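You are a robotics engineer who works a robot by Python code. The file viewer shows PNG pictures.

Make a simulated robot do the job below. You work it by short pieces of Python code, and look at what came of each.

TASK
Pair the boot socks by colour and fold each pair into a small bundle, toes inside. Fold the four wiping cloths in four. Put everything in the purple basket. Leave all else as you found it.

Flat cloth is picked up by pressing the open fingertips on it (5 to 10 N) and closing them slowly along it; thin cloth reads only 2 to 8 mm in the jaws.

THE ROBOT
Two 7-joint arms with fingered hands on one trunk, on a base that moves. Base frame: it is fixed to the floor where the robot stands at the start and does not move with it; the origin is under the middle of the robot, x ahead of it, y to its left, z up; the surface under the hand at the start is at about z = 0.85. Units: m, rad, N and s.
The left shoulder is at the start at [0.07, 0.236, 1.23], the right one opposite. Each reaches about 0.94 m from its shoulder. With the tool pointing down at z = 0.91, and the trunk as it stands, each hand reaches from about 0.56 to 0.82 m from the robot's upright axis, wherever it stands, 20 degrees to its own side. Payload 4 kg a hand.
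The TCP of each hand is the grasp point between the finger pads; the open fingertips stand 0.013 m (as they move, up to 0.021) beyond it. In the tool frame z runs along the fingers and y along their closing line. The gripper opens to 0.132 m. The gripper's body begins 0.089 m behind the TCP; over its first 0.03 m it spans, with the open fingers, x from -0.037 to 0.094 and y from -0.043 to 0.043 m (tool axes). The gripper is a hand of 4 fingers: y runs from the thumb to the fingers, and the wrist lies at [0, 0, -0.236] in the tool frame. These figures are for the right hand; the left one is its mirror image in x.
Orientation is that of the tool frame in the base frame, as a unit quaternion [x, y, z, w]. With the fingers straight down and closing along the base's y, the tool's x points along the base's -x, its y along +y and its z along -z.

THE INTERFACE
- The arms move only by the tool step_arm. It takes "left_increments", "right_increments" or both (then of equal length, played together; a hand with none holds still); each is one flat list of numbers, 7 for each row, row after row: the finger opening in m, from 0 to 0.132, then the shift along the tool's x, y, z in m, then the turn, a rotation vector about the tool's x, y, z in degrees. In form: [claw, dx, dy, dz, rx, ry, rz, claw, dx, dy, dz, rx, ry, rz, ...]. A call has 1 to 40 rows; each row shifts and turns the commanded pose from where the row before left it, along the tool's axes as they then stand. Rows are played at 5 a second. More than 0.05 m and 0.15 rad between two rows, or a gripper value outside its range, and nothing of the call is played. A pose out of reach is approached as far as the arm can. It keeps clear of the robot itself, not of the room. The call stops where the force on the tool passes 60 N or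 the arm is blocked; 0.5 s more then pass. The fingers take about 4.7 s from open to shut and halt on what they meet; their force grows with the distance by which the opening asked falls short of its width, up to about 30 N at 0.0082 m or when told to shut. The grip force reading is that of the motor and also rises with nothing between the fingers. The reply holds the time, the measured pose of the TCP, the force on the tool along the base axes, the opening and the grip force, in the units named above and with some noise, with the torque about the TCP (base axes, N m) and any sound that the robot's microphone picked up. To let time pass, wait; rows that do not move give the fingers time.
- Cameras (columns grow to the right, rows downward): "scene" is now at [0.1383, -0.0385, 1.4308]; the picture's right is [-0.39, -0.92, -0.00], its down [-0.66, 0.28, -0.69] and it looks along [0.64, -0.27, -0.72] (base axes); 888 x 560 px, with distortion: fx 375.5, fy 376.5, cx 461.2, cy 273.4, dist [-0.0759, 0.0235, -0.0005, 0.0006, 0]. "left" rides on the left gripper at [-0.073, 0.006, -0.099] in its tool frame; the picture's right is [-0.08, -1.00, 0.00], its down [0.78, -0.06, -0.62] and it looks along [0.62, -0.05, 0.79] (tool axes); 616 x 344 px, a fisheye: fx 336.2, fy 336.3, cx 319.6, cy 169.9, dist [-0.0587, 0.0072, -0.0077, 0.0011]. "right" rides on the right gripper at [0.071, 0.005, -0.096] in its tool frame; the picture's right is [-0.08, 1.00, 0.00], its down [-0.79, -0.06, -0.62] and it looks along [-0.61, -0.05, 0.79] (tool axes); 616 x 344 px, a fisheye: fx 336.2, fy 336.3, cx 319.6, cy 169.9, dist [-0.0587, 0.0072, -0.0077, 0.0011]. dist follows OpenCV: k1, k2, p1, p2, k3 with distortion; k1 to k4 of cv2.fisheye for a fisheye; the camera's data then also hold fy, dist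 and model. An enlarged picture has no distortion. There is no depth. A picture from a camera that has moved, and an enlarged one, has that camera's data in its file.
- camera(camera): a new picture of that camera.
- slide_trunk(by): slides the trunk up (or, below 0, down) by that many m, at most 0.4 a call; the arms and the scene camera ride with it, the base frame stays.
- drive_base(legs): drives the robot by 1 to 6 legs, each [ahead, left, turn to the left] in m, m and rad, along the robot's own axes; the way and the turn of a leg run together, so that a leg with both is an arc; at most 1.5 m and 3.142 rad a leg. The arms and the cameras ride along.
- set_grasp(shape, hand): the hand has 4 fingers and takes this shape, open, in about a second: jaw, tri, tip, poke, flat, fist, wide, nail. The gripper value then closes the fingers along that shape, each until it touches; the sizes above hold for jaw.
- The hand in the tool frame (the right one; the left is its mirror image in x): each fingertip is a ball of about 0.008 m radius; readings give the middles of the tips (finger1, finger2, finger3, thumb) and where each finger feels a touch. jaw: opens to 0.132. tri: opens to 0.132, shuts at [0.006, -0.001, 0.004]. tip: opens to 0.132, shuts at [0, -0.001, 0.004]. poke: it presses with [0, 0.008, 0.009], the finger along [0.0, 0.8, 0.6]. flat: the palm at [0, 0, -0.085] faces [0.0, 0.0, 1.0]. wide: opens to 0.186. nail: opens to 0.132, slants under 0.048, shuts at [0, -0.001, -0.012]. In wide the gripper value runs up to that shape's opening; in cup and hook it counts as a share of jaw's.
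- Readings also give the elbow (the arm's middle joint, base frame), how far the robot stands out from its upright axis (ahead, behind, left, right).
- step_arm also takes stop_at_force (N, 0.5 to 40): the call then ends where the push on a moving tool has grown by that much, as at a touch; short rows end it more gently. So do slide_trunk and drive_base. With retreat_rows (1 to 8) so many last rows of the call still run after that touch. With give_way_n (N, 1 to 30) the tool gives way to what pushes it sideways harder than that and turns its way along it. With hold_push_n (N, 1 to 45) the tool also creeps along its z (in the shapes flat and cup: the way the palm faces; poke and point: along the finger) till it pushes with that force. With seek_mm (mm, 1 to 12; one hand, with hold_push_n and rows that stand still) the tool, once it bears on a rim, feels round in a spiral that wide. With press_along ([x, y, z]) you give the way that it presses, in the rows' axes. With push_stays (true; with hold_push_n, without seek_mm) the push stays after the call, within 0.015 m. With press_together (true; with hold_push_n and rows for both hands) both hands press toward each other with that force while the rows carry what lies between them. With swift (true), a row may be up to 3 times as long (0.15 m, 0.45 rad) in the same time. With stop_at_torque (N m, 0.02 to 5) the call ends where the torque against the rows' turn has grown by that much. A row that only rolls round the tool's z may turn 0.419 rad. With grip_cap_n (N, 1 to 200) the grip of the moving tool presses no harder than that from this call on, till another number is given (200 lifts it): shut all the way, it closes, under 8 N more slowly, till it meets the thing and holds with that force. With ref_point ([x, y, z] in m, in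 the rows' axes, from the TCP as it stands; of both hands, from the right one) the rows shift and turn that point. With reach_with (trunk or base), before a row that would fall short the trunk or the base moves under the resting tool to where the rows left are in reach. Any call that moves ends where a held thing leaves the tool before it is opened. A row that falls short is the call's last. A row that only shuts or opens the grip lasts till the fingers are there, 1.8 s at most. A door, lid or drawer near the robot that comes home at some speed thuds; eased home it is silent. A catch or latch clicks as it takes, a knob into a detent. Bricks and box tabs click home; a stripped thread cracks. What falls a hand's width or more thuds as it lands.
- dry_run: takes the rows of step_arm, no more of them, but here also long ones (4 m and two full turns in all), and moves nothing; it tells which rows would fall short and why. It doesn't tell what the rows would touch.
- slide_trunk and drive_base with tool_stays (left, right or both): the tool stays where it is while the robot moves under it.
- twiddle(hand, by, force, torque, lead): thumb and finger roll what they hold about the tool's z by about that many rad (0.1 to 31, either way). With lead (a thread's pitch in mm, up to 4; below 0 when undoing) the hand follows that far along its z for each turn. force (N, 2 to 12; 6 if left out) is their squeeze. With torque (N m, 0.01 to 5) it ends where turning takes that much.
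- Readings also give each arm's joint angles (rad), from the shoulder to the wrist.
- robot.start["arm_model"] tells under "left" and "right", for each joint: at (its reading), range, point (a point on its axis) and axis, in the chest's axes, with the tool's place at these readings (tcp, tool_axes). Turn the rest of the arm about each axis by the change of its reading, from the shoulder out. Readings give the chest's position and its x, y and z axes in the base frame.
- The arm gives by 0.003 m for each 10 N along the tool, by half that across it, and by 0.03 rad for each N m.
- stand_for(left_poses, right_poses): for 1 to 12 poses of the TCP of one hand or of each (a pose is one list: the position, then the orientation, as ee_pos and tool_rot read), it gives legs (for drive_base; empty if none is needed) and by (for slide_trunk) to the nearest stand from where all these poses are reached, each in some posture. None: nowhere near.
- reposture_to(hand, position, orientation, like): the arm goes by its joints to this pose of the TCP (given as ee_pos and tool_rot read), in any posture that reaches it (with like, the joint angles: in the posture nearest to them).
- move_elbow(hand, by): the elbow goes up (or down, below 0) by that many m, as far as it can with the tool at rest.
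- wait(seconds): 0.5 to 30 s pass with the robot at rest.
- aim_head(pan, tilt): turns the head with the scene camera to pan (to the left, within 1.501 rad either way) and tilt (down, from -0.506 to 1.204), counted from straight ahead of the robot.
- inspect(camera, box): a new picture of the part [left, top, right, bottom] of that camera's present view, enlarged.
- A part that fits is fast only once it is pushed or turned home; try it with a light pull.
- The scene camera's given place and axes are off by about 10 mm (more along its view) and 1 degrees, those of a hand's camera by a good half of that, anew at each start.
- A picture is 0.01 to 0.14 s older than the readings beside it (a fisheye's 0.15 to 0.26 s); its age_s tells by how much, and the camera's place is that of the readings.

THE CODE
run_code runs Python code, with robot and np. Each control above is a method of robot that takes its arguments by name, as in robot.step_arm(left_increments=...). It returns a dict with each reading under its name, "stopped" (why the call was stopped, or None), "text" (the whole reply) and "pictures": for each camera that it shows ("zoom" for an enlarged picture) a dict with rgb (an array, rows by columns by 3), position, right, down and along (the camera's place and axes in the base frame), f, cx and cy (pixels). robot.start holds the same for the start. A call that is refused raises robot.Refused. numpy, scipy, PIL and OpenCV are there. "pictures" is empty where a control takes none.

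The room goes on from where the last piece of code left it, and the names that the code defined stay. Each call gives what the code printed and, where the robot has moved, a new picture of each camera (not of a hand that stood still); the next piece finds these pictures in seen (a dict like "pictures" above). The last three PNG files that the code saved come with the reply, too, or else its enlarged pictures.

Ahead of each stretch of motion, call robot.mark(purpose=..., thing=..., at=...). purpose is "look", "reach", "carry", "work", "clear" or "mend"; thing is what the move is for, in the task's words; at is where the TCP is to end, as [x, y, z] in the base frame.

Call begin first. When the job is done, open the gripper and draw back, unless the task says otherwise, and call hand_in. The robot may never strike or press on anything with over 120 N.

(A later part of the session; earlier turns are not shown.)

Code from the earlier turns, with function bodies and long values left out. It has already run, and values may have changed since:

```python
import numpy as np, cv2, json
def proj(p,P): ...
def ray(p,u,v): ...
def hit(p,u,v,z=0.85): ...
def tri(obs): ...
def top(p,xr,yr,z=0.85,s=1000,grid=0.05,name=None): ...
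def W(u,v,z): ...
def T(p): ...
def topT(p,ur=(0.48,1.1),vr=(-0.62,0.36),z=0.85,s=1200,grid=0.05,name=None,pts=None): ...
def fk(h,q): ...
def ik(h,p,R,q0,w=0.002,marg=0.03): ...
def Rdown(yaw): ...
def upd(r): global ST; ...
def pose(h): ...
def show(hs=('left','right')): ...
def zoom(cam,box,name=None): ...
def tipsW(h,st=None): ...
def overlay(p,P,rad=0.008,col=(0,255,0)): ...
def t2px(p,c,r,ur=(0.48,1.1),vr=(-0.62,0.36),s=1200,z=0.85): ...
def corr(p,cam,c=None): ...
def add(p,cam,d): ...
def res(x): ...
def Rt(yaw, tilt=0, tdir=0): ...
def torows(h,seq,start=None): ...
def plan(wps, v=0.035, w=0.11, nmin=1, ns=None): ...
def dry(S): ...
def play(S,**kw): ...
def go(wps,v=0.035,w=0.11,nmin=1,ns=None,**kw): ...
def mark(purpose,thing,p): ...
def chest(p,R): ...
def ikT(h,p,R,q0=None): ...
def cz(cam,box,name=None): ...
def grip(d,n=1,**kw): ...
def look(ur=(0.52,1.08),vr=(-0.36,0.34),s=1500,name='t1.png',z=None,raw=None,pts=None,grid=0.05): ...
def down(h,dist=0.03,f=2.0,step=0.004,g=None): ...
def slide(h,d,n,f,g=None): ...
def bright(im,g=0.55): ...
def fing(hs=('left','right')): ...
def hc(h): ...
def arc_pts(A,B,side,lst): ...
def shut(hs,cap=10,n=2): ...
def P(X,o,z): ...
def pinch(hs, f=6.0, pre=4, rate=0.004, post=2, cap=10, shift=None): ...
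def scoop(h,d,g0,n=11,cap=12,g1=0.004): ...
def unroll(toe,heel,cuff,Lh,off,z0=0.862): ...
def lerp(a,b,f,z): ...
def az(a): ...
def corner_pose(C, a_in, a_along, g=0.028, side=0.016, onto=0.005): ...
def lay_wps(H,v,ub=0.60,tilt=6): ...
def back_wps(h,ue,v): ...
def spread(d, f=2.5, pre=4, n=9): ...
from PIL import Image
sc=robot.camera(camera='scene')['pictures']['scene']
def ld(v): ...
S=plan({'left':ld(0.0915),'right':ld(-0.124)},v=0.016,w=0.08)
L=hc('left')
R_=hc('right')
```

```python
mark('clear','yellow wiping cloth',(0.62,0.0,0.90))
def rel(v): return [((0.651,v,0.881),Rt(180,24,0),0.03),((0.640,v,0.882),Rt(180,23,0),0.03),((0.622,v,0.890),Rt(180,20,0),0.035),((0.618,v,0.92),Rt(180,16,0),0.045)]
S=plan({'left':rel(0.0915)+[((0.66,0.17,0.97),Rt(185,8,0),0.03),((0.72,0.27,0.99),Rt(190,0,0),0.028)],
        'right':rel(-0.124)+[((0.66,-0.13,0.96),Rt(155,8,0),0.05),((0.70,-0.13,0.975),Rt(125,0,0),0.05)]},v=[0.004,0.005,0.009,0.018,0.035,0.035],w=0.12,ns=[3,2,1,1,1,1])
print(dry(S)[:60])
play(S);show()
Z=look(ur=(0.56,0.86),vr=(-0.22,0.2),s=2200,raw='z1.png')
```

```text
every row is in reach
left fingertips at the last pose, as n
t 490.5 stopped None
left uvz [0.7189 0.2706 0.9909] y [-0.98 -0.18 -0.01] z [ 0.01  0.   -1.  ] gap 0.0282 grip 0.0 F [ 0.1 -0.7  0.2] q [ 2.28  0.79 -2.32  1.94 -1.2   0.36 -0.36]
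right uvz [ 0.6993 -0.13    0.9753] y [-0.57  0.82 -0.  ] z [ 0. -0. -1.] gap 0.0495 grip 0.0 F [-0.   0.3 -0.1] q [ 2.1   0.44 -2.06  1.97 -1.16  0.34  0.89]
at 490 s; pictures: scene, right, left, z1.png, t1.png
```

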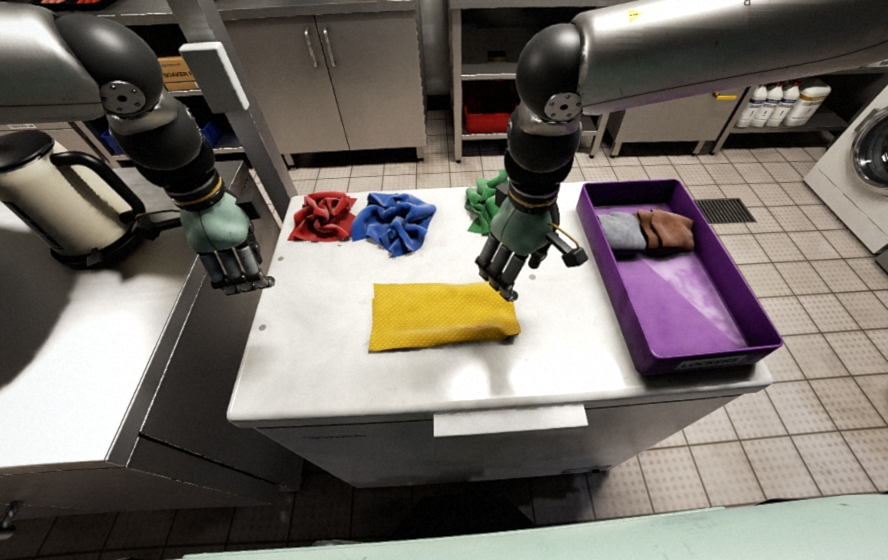

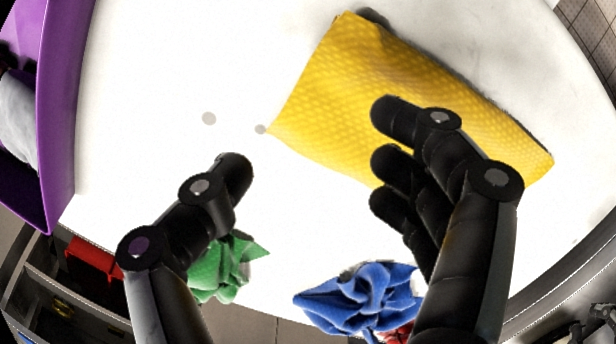

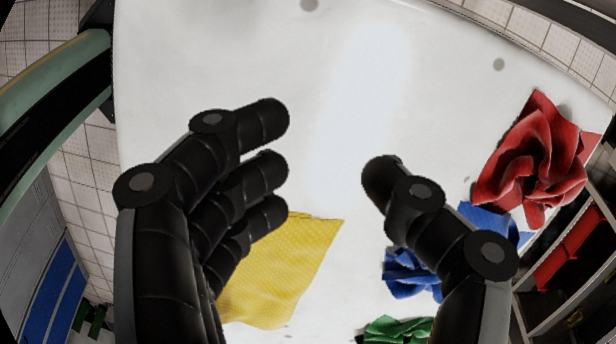

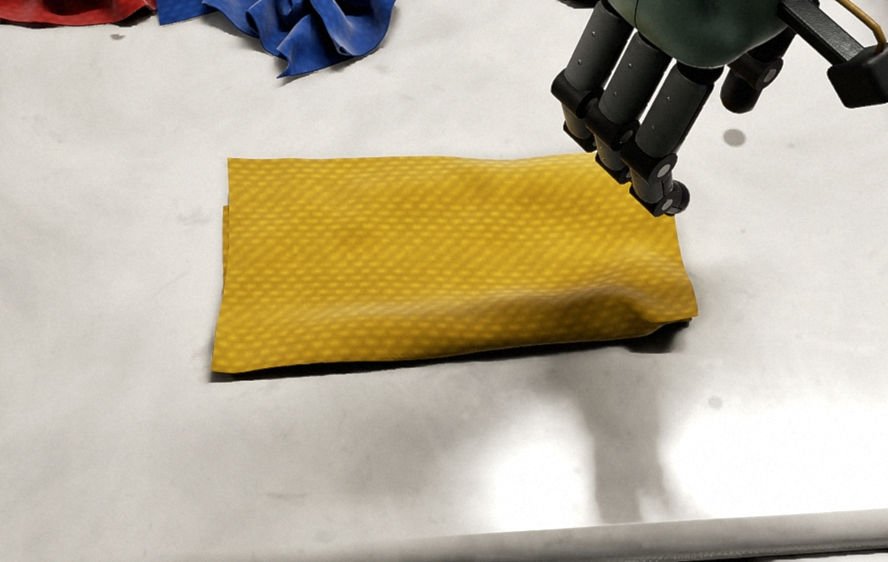

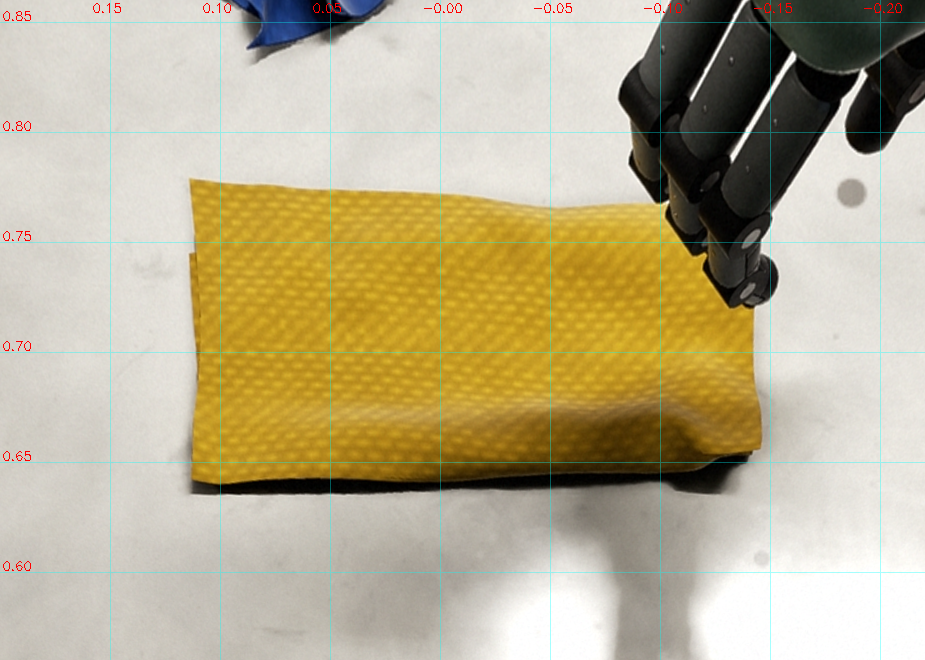

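```python
a=cz('right',[240,0,420,150],'z1.png')
b=cz('scene',[360,270,440,360],'z2.png')
c=cz('left',[250,180,380,280],'z3.png')
```

```text
at 490 s; pictures: z1.png, z2.png, z3.png
```

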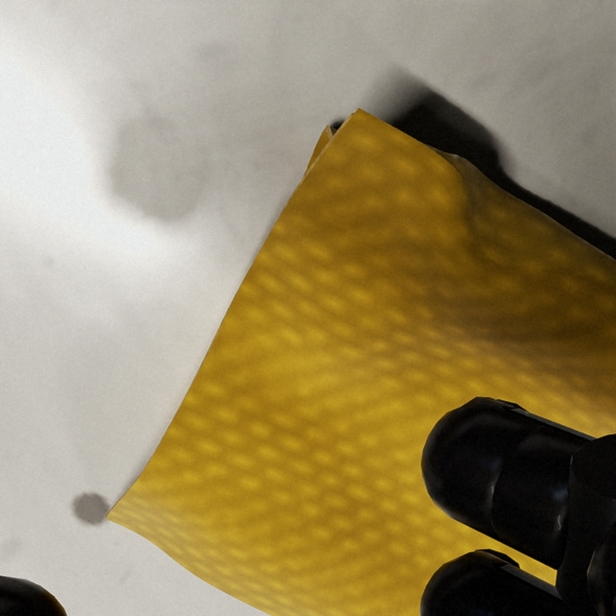

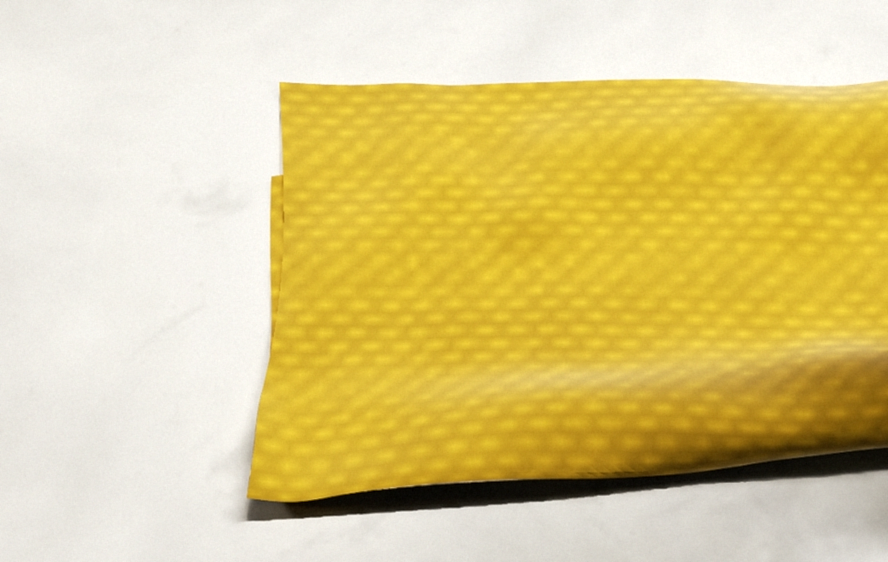

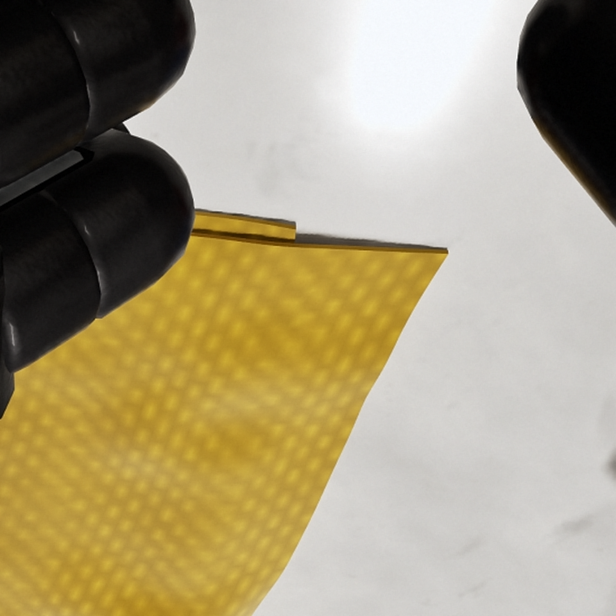

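```python
P=(0.703,-0.0155,0.881)
mark('reach','yellow wiping cloth',P)
S=plan({'right':[((0.703,-0.04,0.93),Rt(95),0.05),((0.703,-0.0155,0.897),Rt(90),0.05),(P,Rt(90),0.05)]},v=[0.03,0.02,0.008],w=0.12)
print(dry(S))
play(S);show(['right']);fing(['right'])
a=hc('right');Image.fromarray(a['rgb']).save('h.png')
```

```text
every row is in reach
right fingertips at the last pose, as now bent (base frame): [[0.645, -0.217, 0.877], [0.667, -0.225, 0.877], [0.689, -0.232, 0.877], [0.644, -0.288, 0.878]]
t 493.4 stopped None
right uvz [ 0.7033 -0.0157  0.8814] y [-0.01  1.    0.  ] z [-0.  0. -1.] gap 0.0498 grip 0.0 F [-0.1 -0.  -0.1] q [ 1.83  0.13 -2.02  1.72 -1.12  0.2   1.58]
right tips [[22.8, 33.4, 5.4], [0.4, 32.5, 4.5], [-23.1, 32.6, 4.5], [0.3, -34.0, 3.0]] gap 0.0498 grip 0.0
at 493 s; pictures: scene, right, h.png
```

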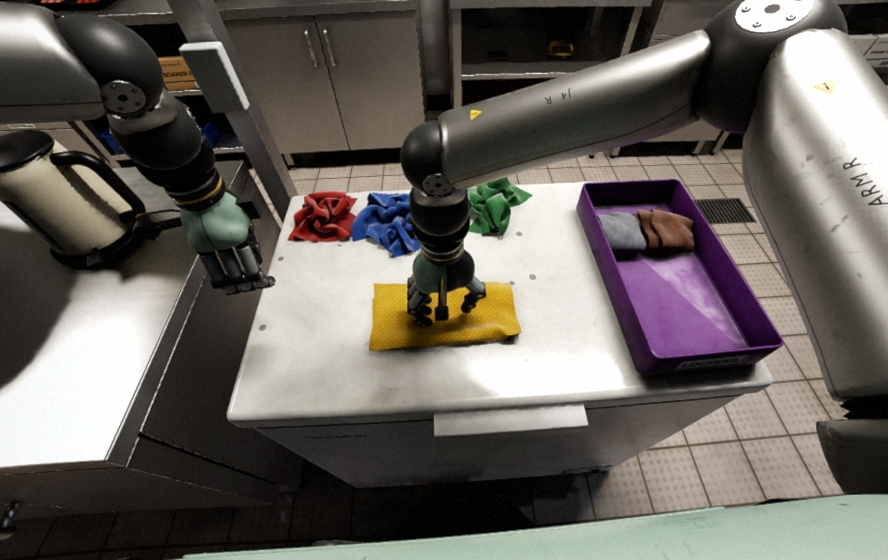

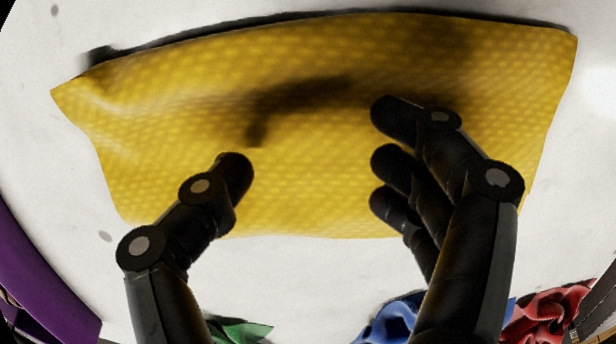

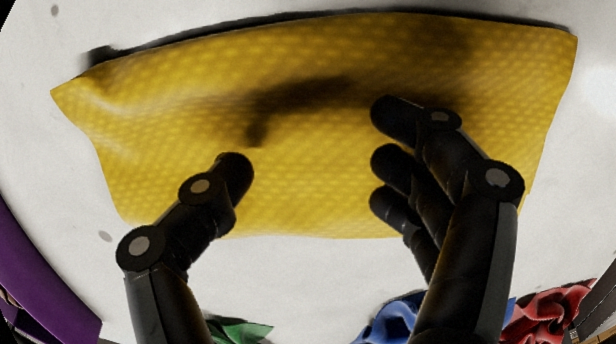

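```python
mark('work','yellow wiping cloth',(0.703,-0.0155,0.868))
pinch(['right'],f=6,pre=6,cap=10);show(['right']);fing(['right'])
Z=cz('scene',[340,240,560,380],'z1.png')
```

```text
t 500.3 stopped None
right uvz [ 0.7042 -0.0147  0.8663] y [-0.01  1.    0.01] z [ 0.    0.01 -1.  ] gap 0.0075 grip 9.9 F [-0.2  0.8  7.1] q [ 1.8   0.12 -2.03  1.7  -1.11  0.17  1.56]
right tips [[23.2, 9.4, 3.6], [0.1, 13.5, 4.8], [-23.8, 10.4, 3.8], [0.3, -7.4, 0.9]] gap 0.0075 grip 9.9
at 501 s; pictures: scene, right, z1.png
```

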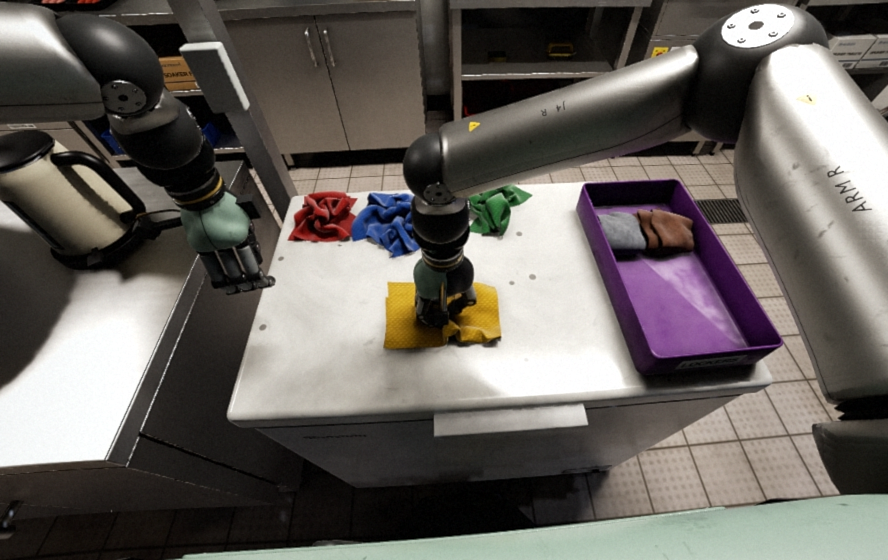

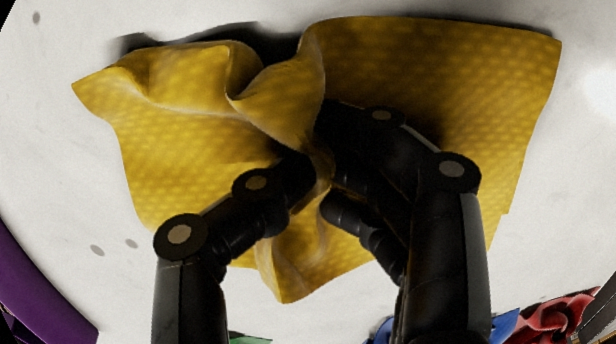

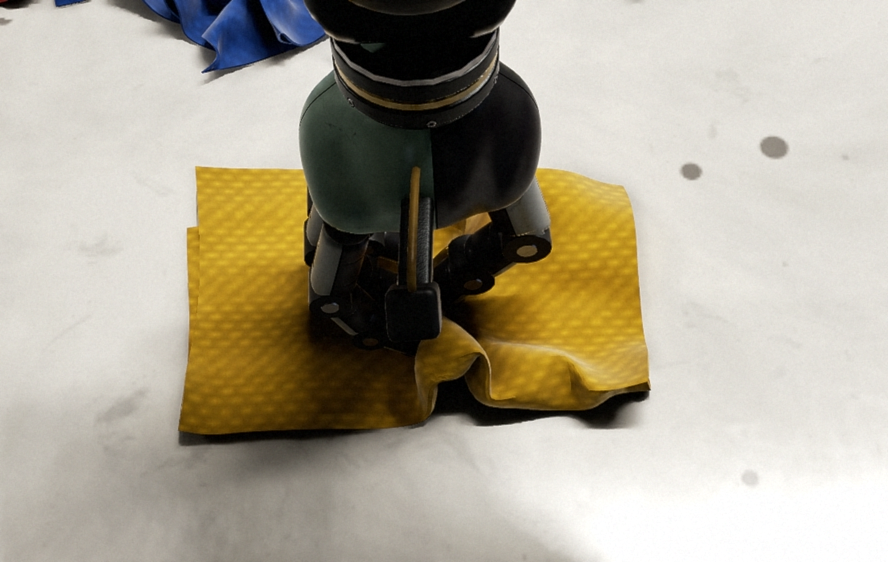

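```python
mark('work','yellow wiping cloth',(0.704,-0.06,1.04))
S=plan({'right':[((0.704,-0.015,0.886),Rt(90),0),((0.704,-0.015,0.98),Rt(90),0),((0.704,-0.06,1.04),Rt(115),0)]},v=[0.008,0.02,0.025],w=0.11)
print(dry(S)[:30])
play(S);show(['right'])
Z=cz('scene',[370,180,590,380],'z1.png')
b=hc('left');Image.fromarray(b['rgb']).save('h.png')
```

```text
every row is in reach
right fi
t 505.2 stopped None
right uvz [ 0.7032 -0.0603  1.0373] y [-0.42  0.91 -0.  ] z [ 0. -0. -1.] gap 0.0048 grip 9.8 F [-0.3  0.3 -0.2] q [ 2.19  0.26 -1.98  1.84 -1.19  0.51  1.13]
at 507 s; pictures: scene, right, z1.png, h.png
```

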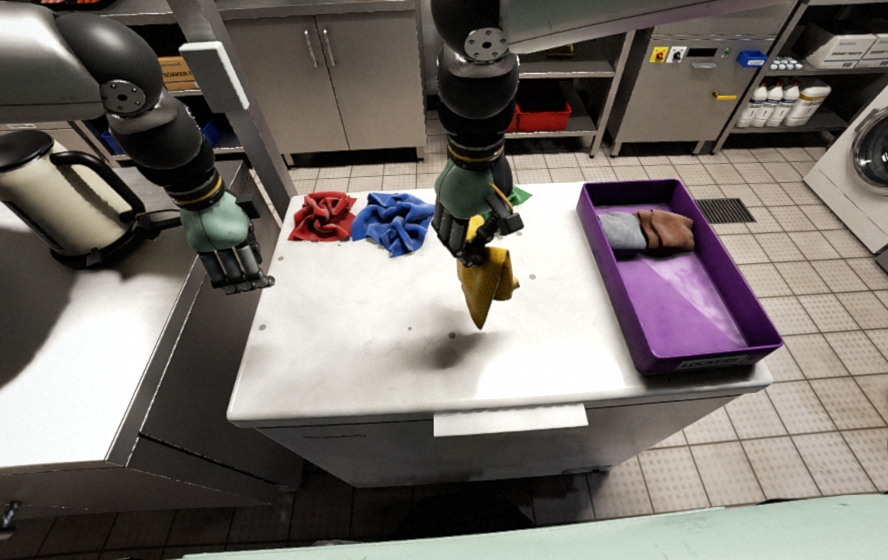

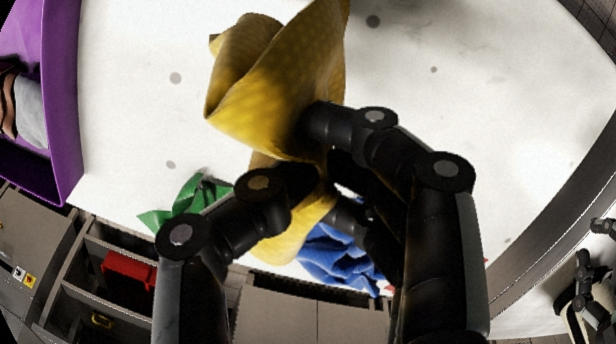

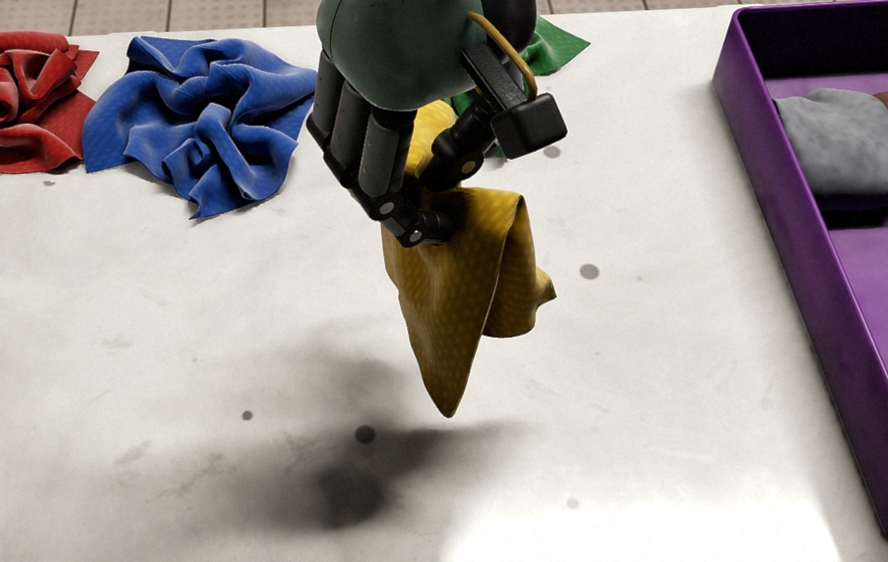

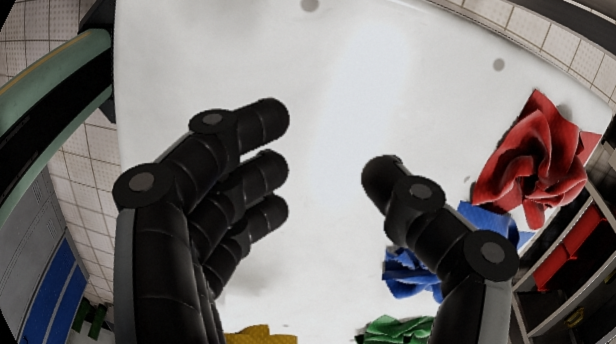

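```python
a=cz('right',[170,0,400,200],'z1.png')
b=cz('scene',[440,230,540,340],'z2.png')
fing(['right'])
```

```text
right tips [[22.7, 6.8, 2.8], [0.1, 13.5, 4.8], [-22.6, 7.4, 3.6], [-0.7, -4.2, 1.2]] gap 0.0048 grip 9.8
at 507 s; pictures: z1.png, z2.png
```

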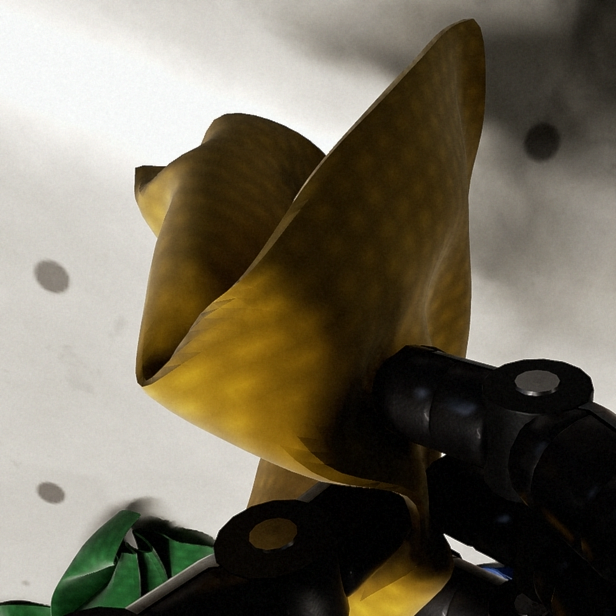

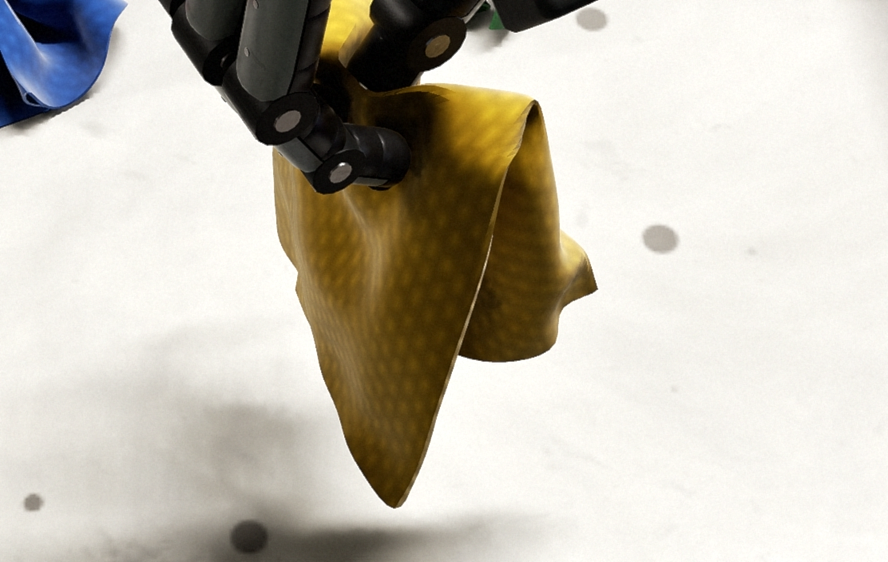

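```python
vb=-0.424
mark('carry','yellow wiping cloth',(0.665,vb,0.886))
S=plan({'right':[((0.745,-0.22,1.08),Rt(150),0),((0.778,-0.39,1.075),Rt(178),0),((0.782,vb,1.02),Rt(180),0),((0.770,vb,0.975),Rt(180,4,0),0),((0.732,vb,0.937),Rt(180,12,0),0),((0.692,vb,0.903),Rt(180,18,0),0),((0.665,vb,0.886),Rt(180,21,0),0)]},v=[0.035,0.035,0.022,0.016,0.016,0.016,0.012],w=0.11)
print(dry(S)[:30])
play(S);show(['right'])
Z=cz('scene',[570,170,800,390],'z1.png')
```

```text
every row is in reach
right fi
t 513.7 stopped None
right uvz [ 0.6641 -0.4233  0.8862] y [-0.94  0.   -0.35] z [ 0.35 -0.   -0.94] gap 0.0009 grip 9.6 F [ 0.4 -0.4 -0.2] q [ 1.98  1.53 -2.17  2.25 -1.12 -0.34 -0.92]
at 514 s; pictures: scene, right, z1.png
```

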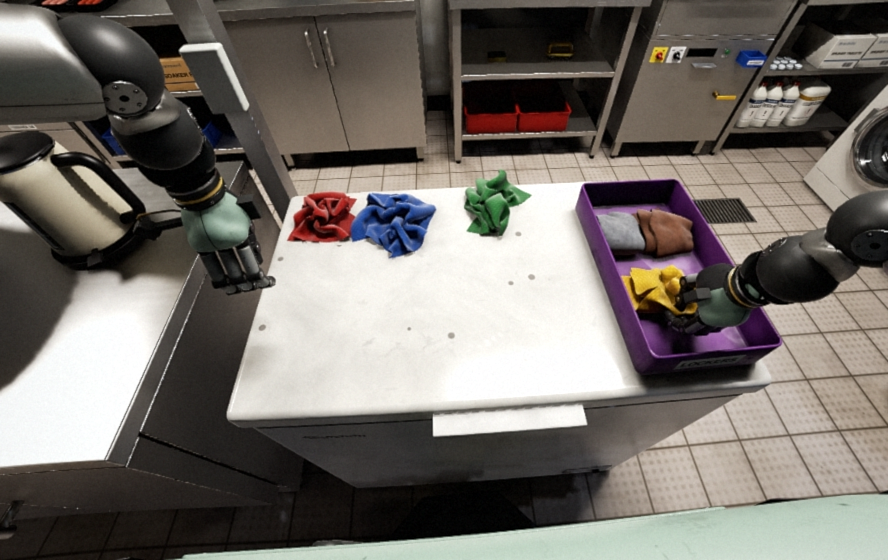

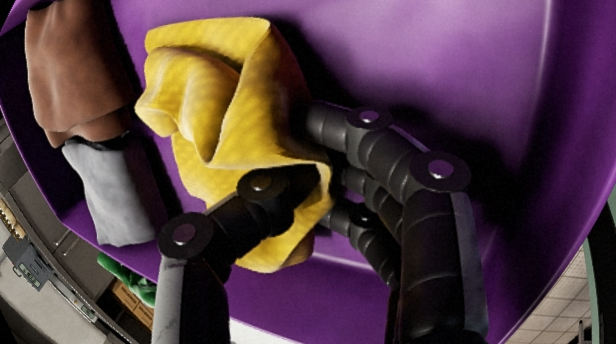

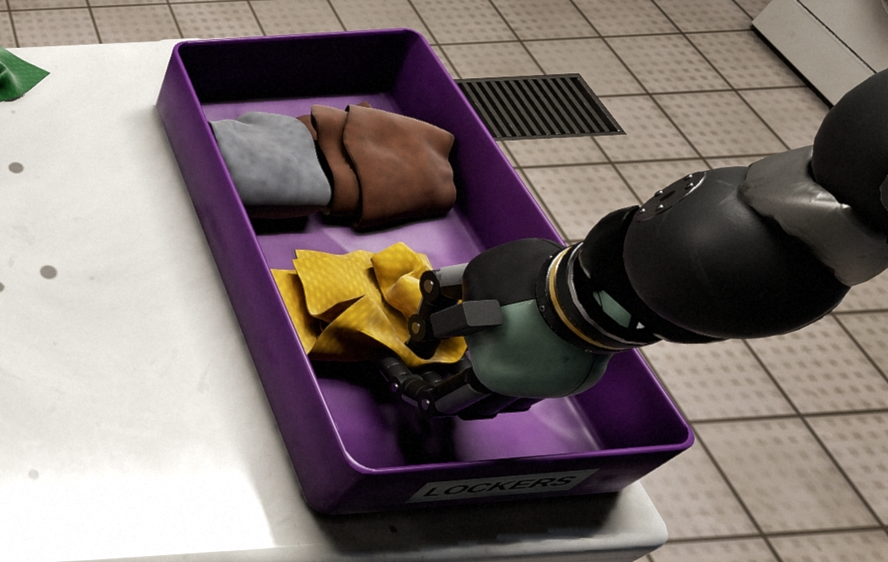

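```python
mark('clear','yellow wiping cloth',(0.68,-0.43,1.0))
S=plan({'right':[((0.662,vb,0.885),Rt(180,20,0),0.03),((0.655,vb,0.886),Rt(180,17,0),0.035),((0.643,vb,0.897),Rt(180,10,0),0.035),((0.645,vb,0.935),Rt(180,5,0),0.035),((0.66,vb-0.01,1.0),Rt(180,0,0),0.035)]},v=[0.004,0.005,0.008,0.018,0.03],w=0.1,ns=[3,3,2,1,1])
print(dry(S)[:30])
play(S);show(['right'])
Z=cz('scene',[570,170,800,390],'z1.png')
```

```text
every row is in reach
right fi
t 516.9 stopped None
right uvz [ 0.6591 -0.4346  1.0004] y [-1.   -0.   -0.01] z [ 0.01 -0.   -1.  ] gap 0.0339 grip 0.1 F [ 0.2 -0.2 -0.4] q [ 2.48  1.19 -2.41  2.02 -1.46  0.27 -0.86]
at 517 s; pictures: scene, right, z1.png
```

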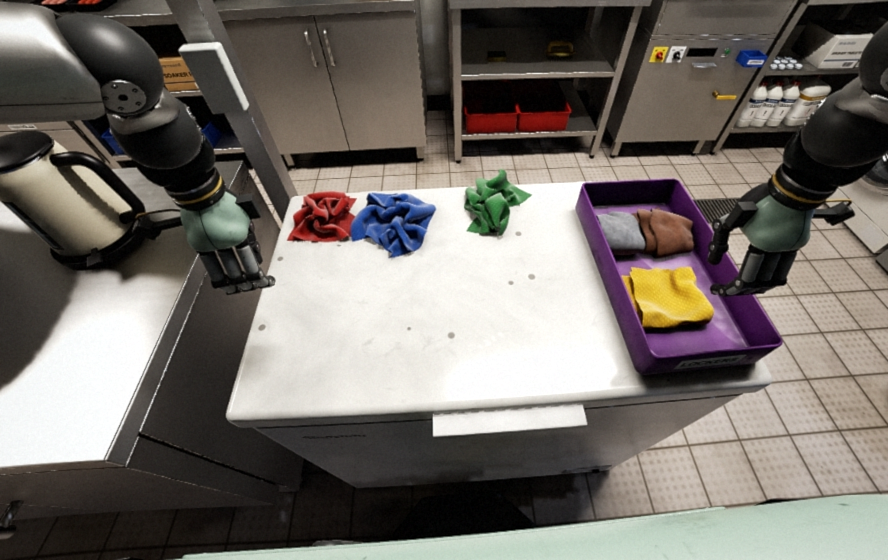

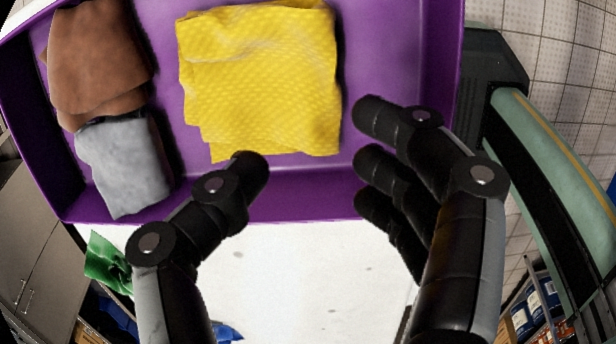

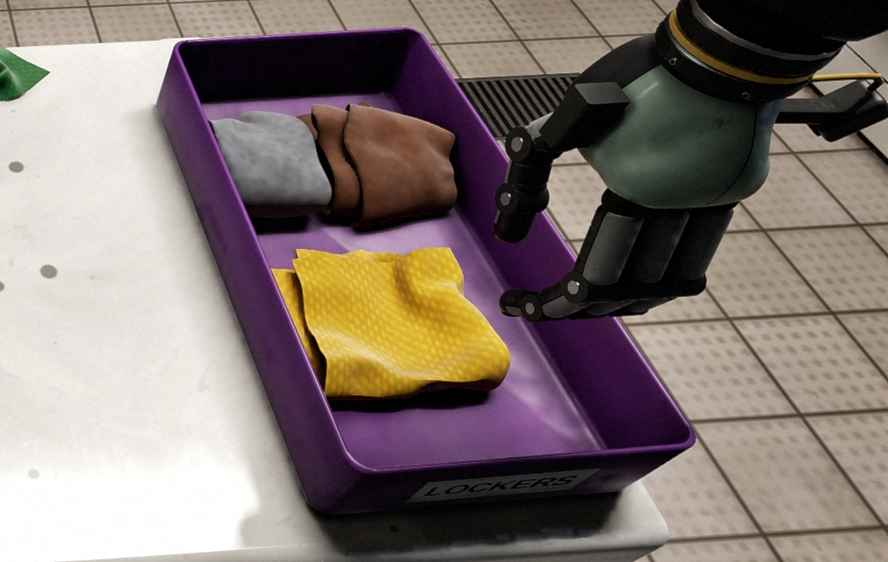

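```python
a=cz('right',[140,0,380,190],None);topT(a,(0.58,0.85),(-0.54,-0.31),0.868,2400,name='t2.png')
Z=look(ur=(0.80,1.06),vr=(-0.26,0.34),s=1480,raw=None)
Zb=cz('scene',[340,180,450,265],'z1.png')
```

```text
at 517 s; pictures: t2.png, t1.png, z1.png
```

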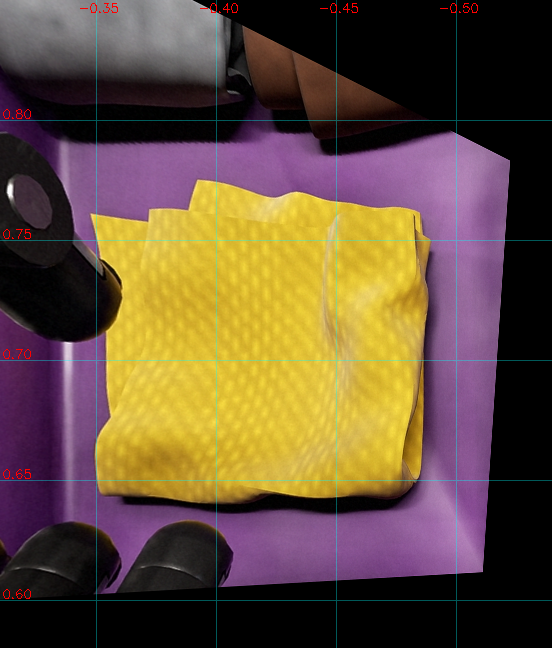

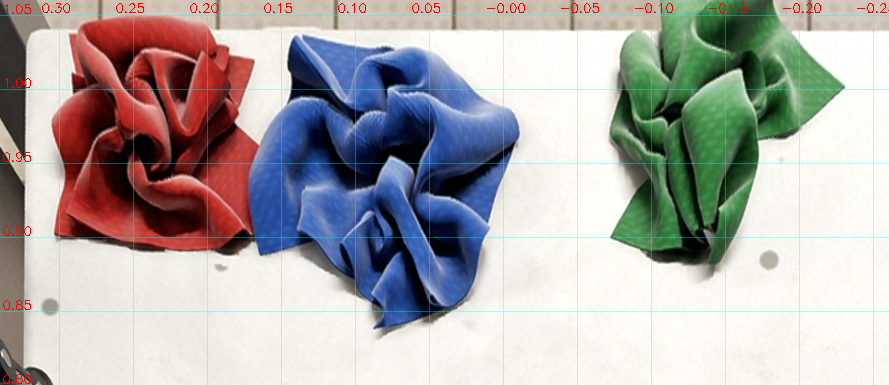

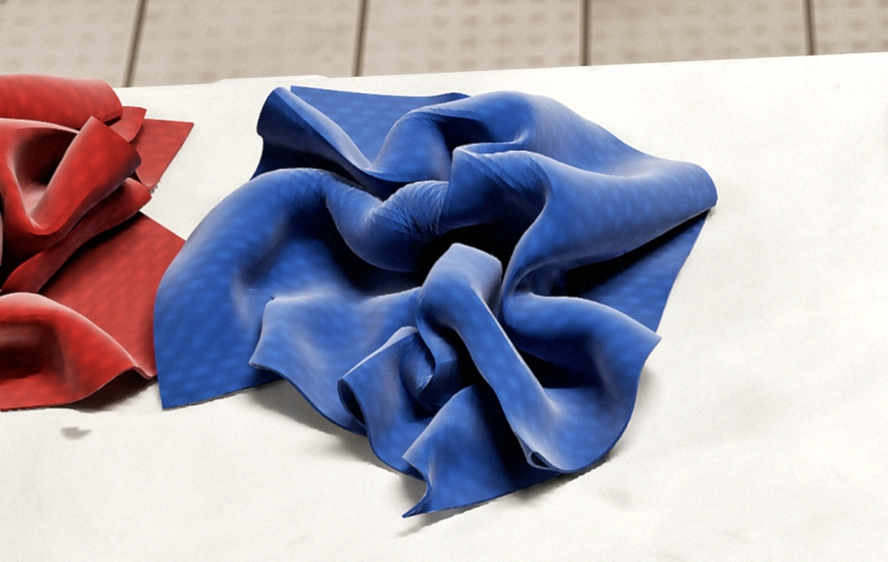

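```python
Zr=cz('scene',[275,180,375,255],'z1.png')
Zg=cz('scene',[445,160,550,245],'z2.png')
Lr=cz('left',[460,70,616,240],'z3.png')
```

```text
at 517 s; pictures: z1.png, z2.png, z3.png
```

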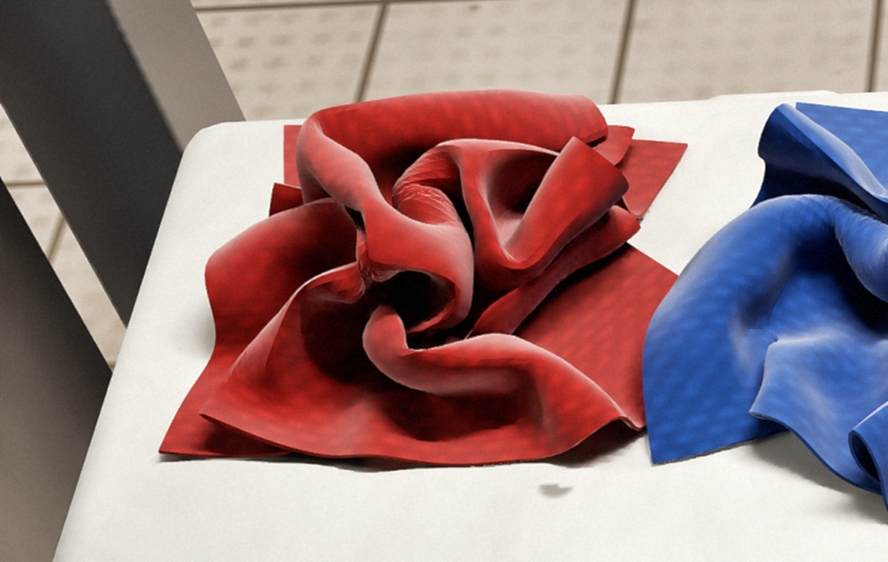

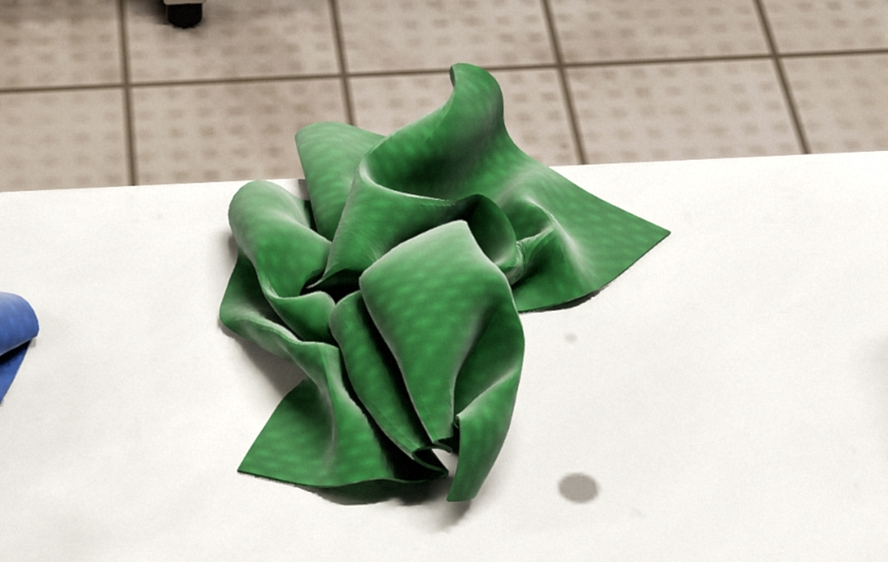

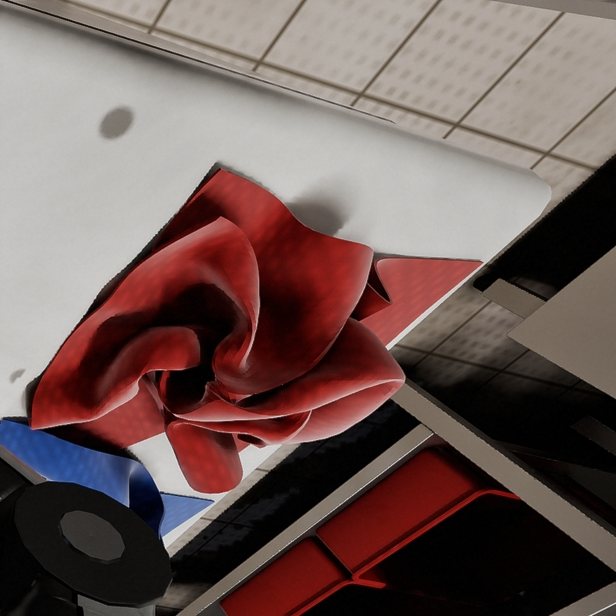

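```python
mark('reach','blue wiping cloth',(0.852,0.068,0.87))
S=plan({'right':[((0.72,-0.28,1.01),Rt(160),0.02),((0.80,-0.05,0.985),Rt(130),0.02),((0.838,0.045,0.945),Rt(115),0.02)]},v=[0.04,0.04,0.03],w=0.11)
print(dry(S)[:30])
play(S);show(['right'])
a=hc('right');topT(a,(0.80,0.94),(-0.02,0.18),0.860,4000,grid=0.02,name='t2.png')
b=cz('right',[200,90,440,330],'z1.png')
```

```text
every row is in reach
right fi
t 520.3 stopped None
right uvz [0.8399 0.0461 0.9454] y [-0.42  0.91  0.  ] z [-0.  0. -1.] gap 0.0201 grip 0.0 F [-0.3  0.8 -0.3] q [ 1.83 -0.24 -2.09  0.84 -1.28  0.57  0.67]
at 520 s; pictures: scene, right, t2.png, z1.png
```

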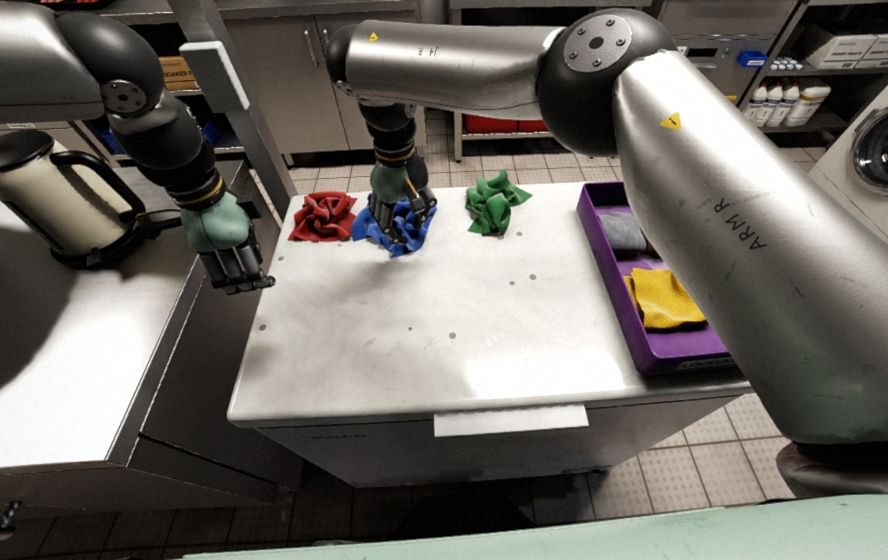

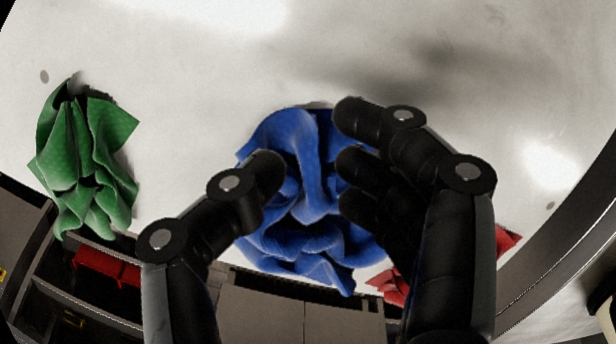

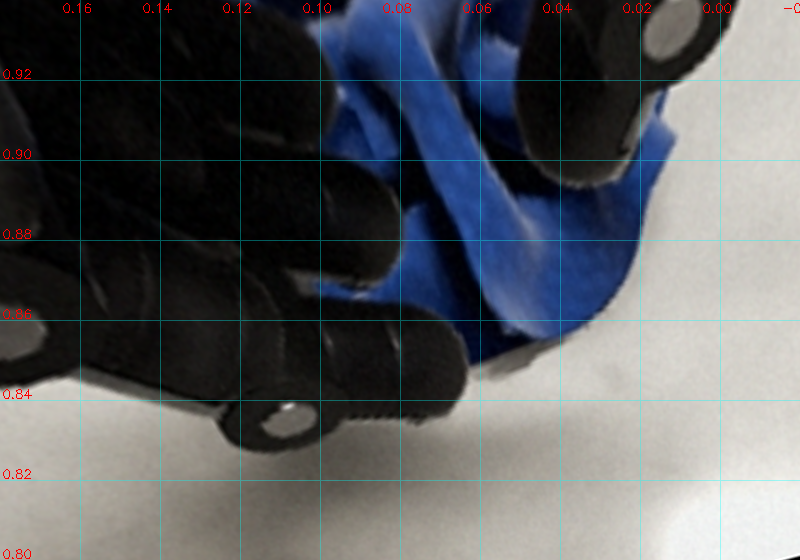

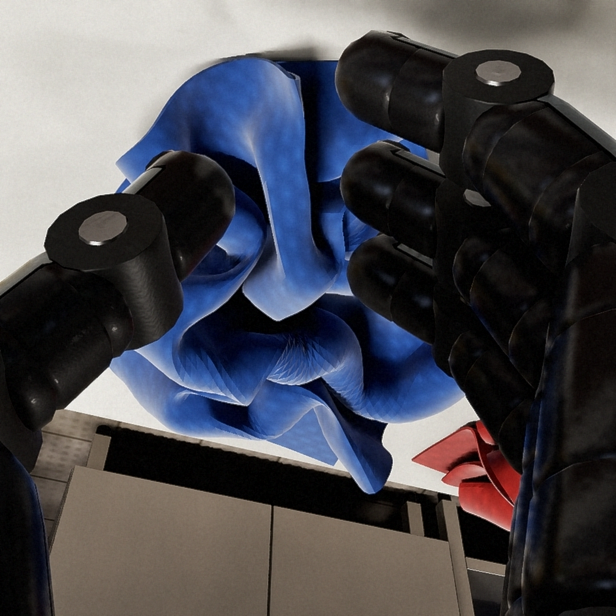

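```python
S=plan({'right':[((0.851,0.076,0.898),Rt(106),0.018),((0.852,0.078,0.874),Rt(105),0.018)]},v=[0.02,0.008],w=0.11)
print(dry(S))
if 'every row' in dry(S):
    play(S);show(['right'])
    b=cz('right',[220,80,420,260],'z1.png')
    Zb=cz('scene',[350,200,450,280],'z2.png')
```

```text
right hand would fall short: row 5 (row 5: joint 2, 3 at its end (1 is at the shoulder); short by 0.009 m and 0.017 rad; another posture of the arm reaches the last pose; with reach_with the robot looks for a place from which the rows are in reach)
right fingertips at the last pose, as now bent (base frame): [[0.804, -0.2, 0.869], [0.827, -0.202, 0.869], [0.85, -0.204, 0.868], [0.824, -0.239, 0.87]]
at 520 s; pictures: scene
```

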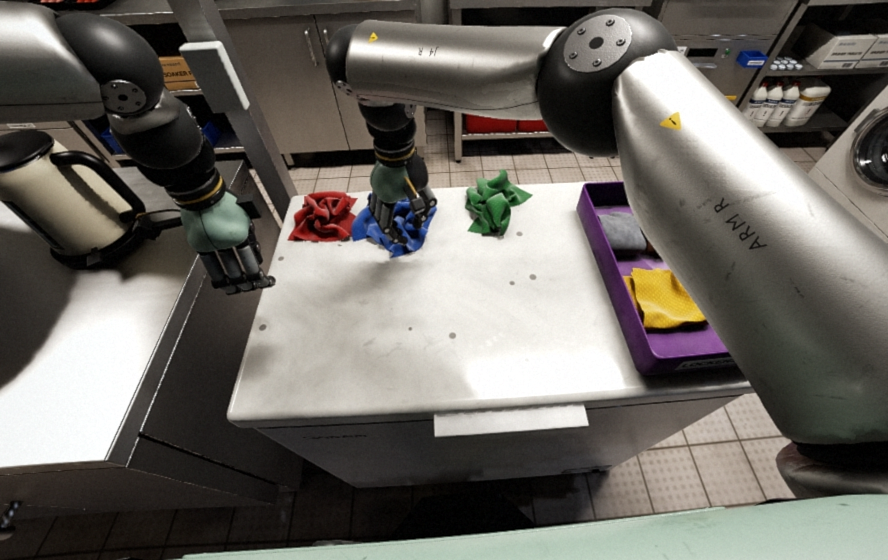

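```python
for tl,td in [(4,60),(6,60),(6,90),(8,90),(8,60),(10,80)]:
    Rq=Rt(105,tl,td)
    S=plan({'right':[((0.851,0.076,0.898),Rq,0.018),((0.851,0.082,0.862),Rq,0.018)]},v=[0.02,0.008],w=0.11)
    print(tl,td,dry(S)[:140].replace('\n',' | '))
```

```text
4 60 every row is in reach | right fingertips at the last pose, as now bent (base frame): [[0.805, -0.195, 0.856], [0.828, -0.197, 0.857], [0.851, 
6 60 every row is in reach | right fingertips at the last pose, as now bent (base frame): [[0.805, -0.195, 0.856], [0.828, -0.197, 0.858], [0.851, 
6 90 every row is in reach | right fingertips at the last pose, as now bent (base frame): [[0.805, -0.195, 0.858], [0.828, -0.197, 0.858], [0.851, 
8 90 every row is in reach | right fingertips at the last pose, as now bent (base frame): [[0.805, -0.195, 0.858], [0.828, -0.197, 0.859], [0.851, 
8 60 every row is in reach | right fingertips at the last pose, as now bent (base frame): [[0.805, -0.195, 0.856], [0.828, -0.197, 0.858], [0.851, 
10 80 every row is in reach | right fingertips at the last pose, as now bent (base frame): [[0.805, -0.195, 0.858], [0.828, -0.197, 0.859], [0.851,
at 520 s; pictures: scene
```

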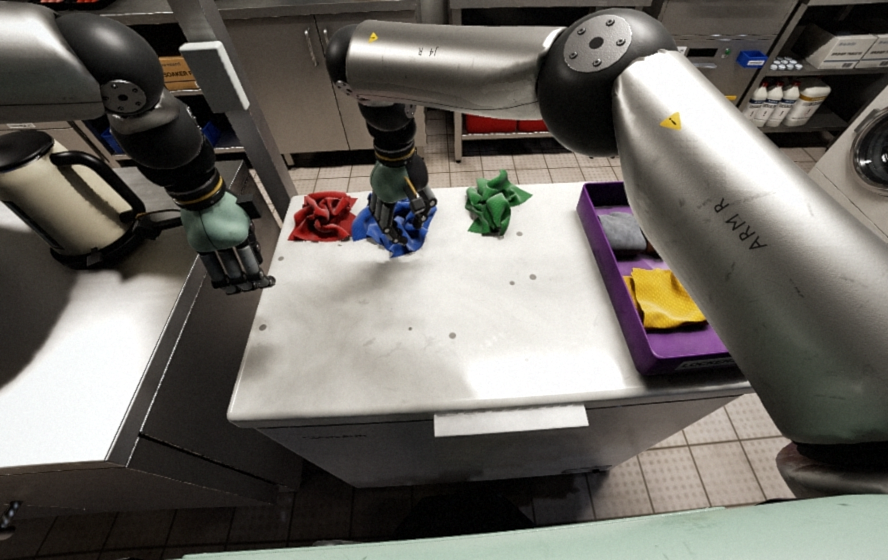

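```python
Rq=Rt(105,5,75)
S=plan({'right':[((0.851,0.076,0.898),Rq,0.018),((0.852,0.078,0.875),Rq,0.018)]},v=[0.02,0.008],w=0.11)
play(S);show(['right'])
b=cz('right',[220,80,420,260],'z1.png')
Zb=cz('scene',[350,200,450,280],'z2.png')
```

```text
t 522.7 stopped None
right uvz [0.851  0.0766 0.8747] y [-0.26  0.96  0.07] z [ 0.02  0.08 -1.  ] gap 0.018 grip 0.0 F [0.4 0.1 0.2] q [ 1.65 -0.29 -2.08  0.7  -1.18  0.48  0.82]
at 523 s; pictures: scene, right, z1.png, z2.png
```

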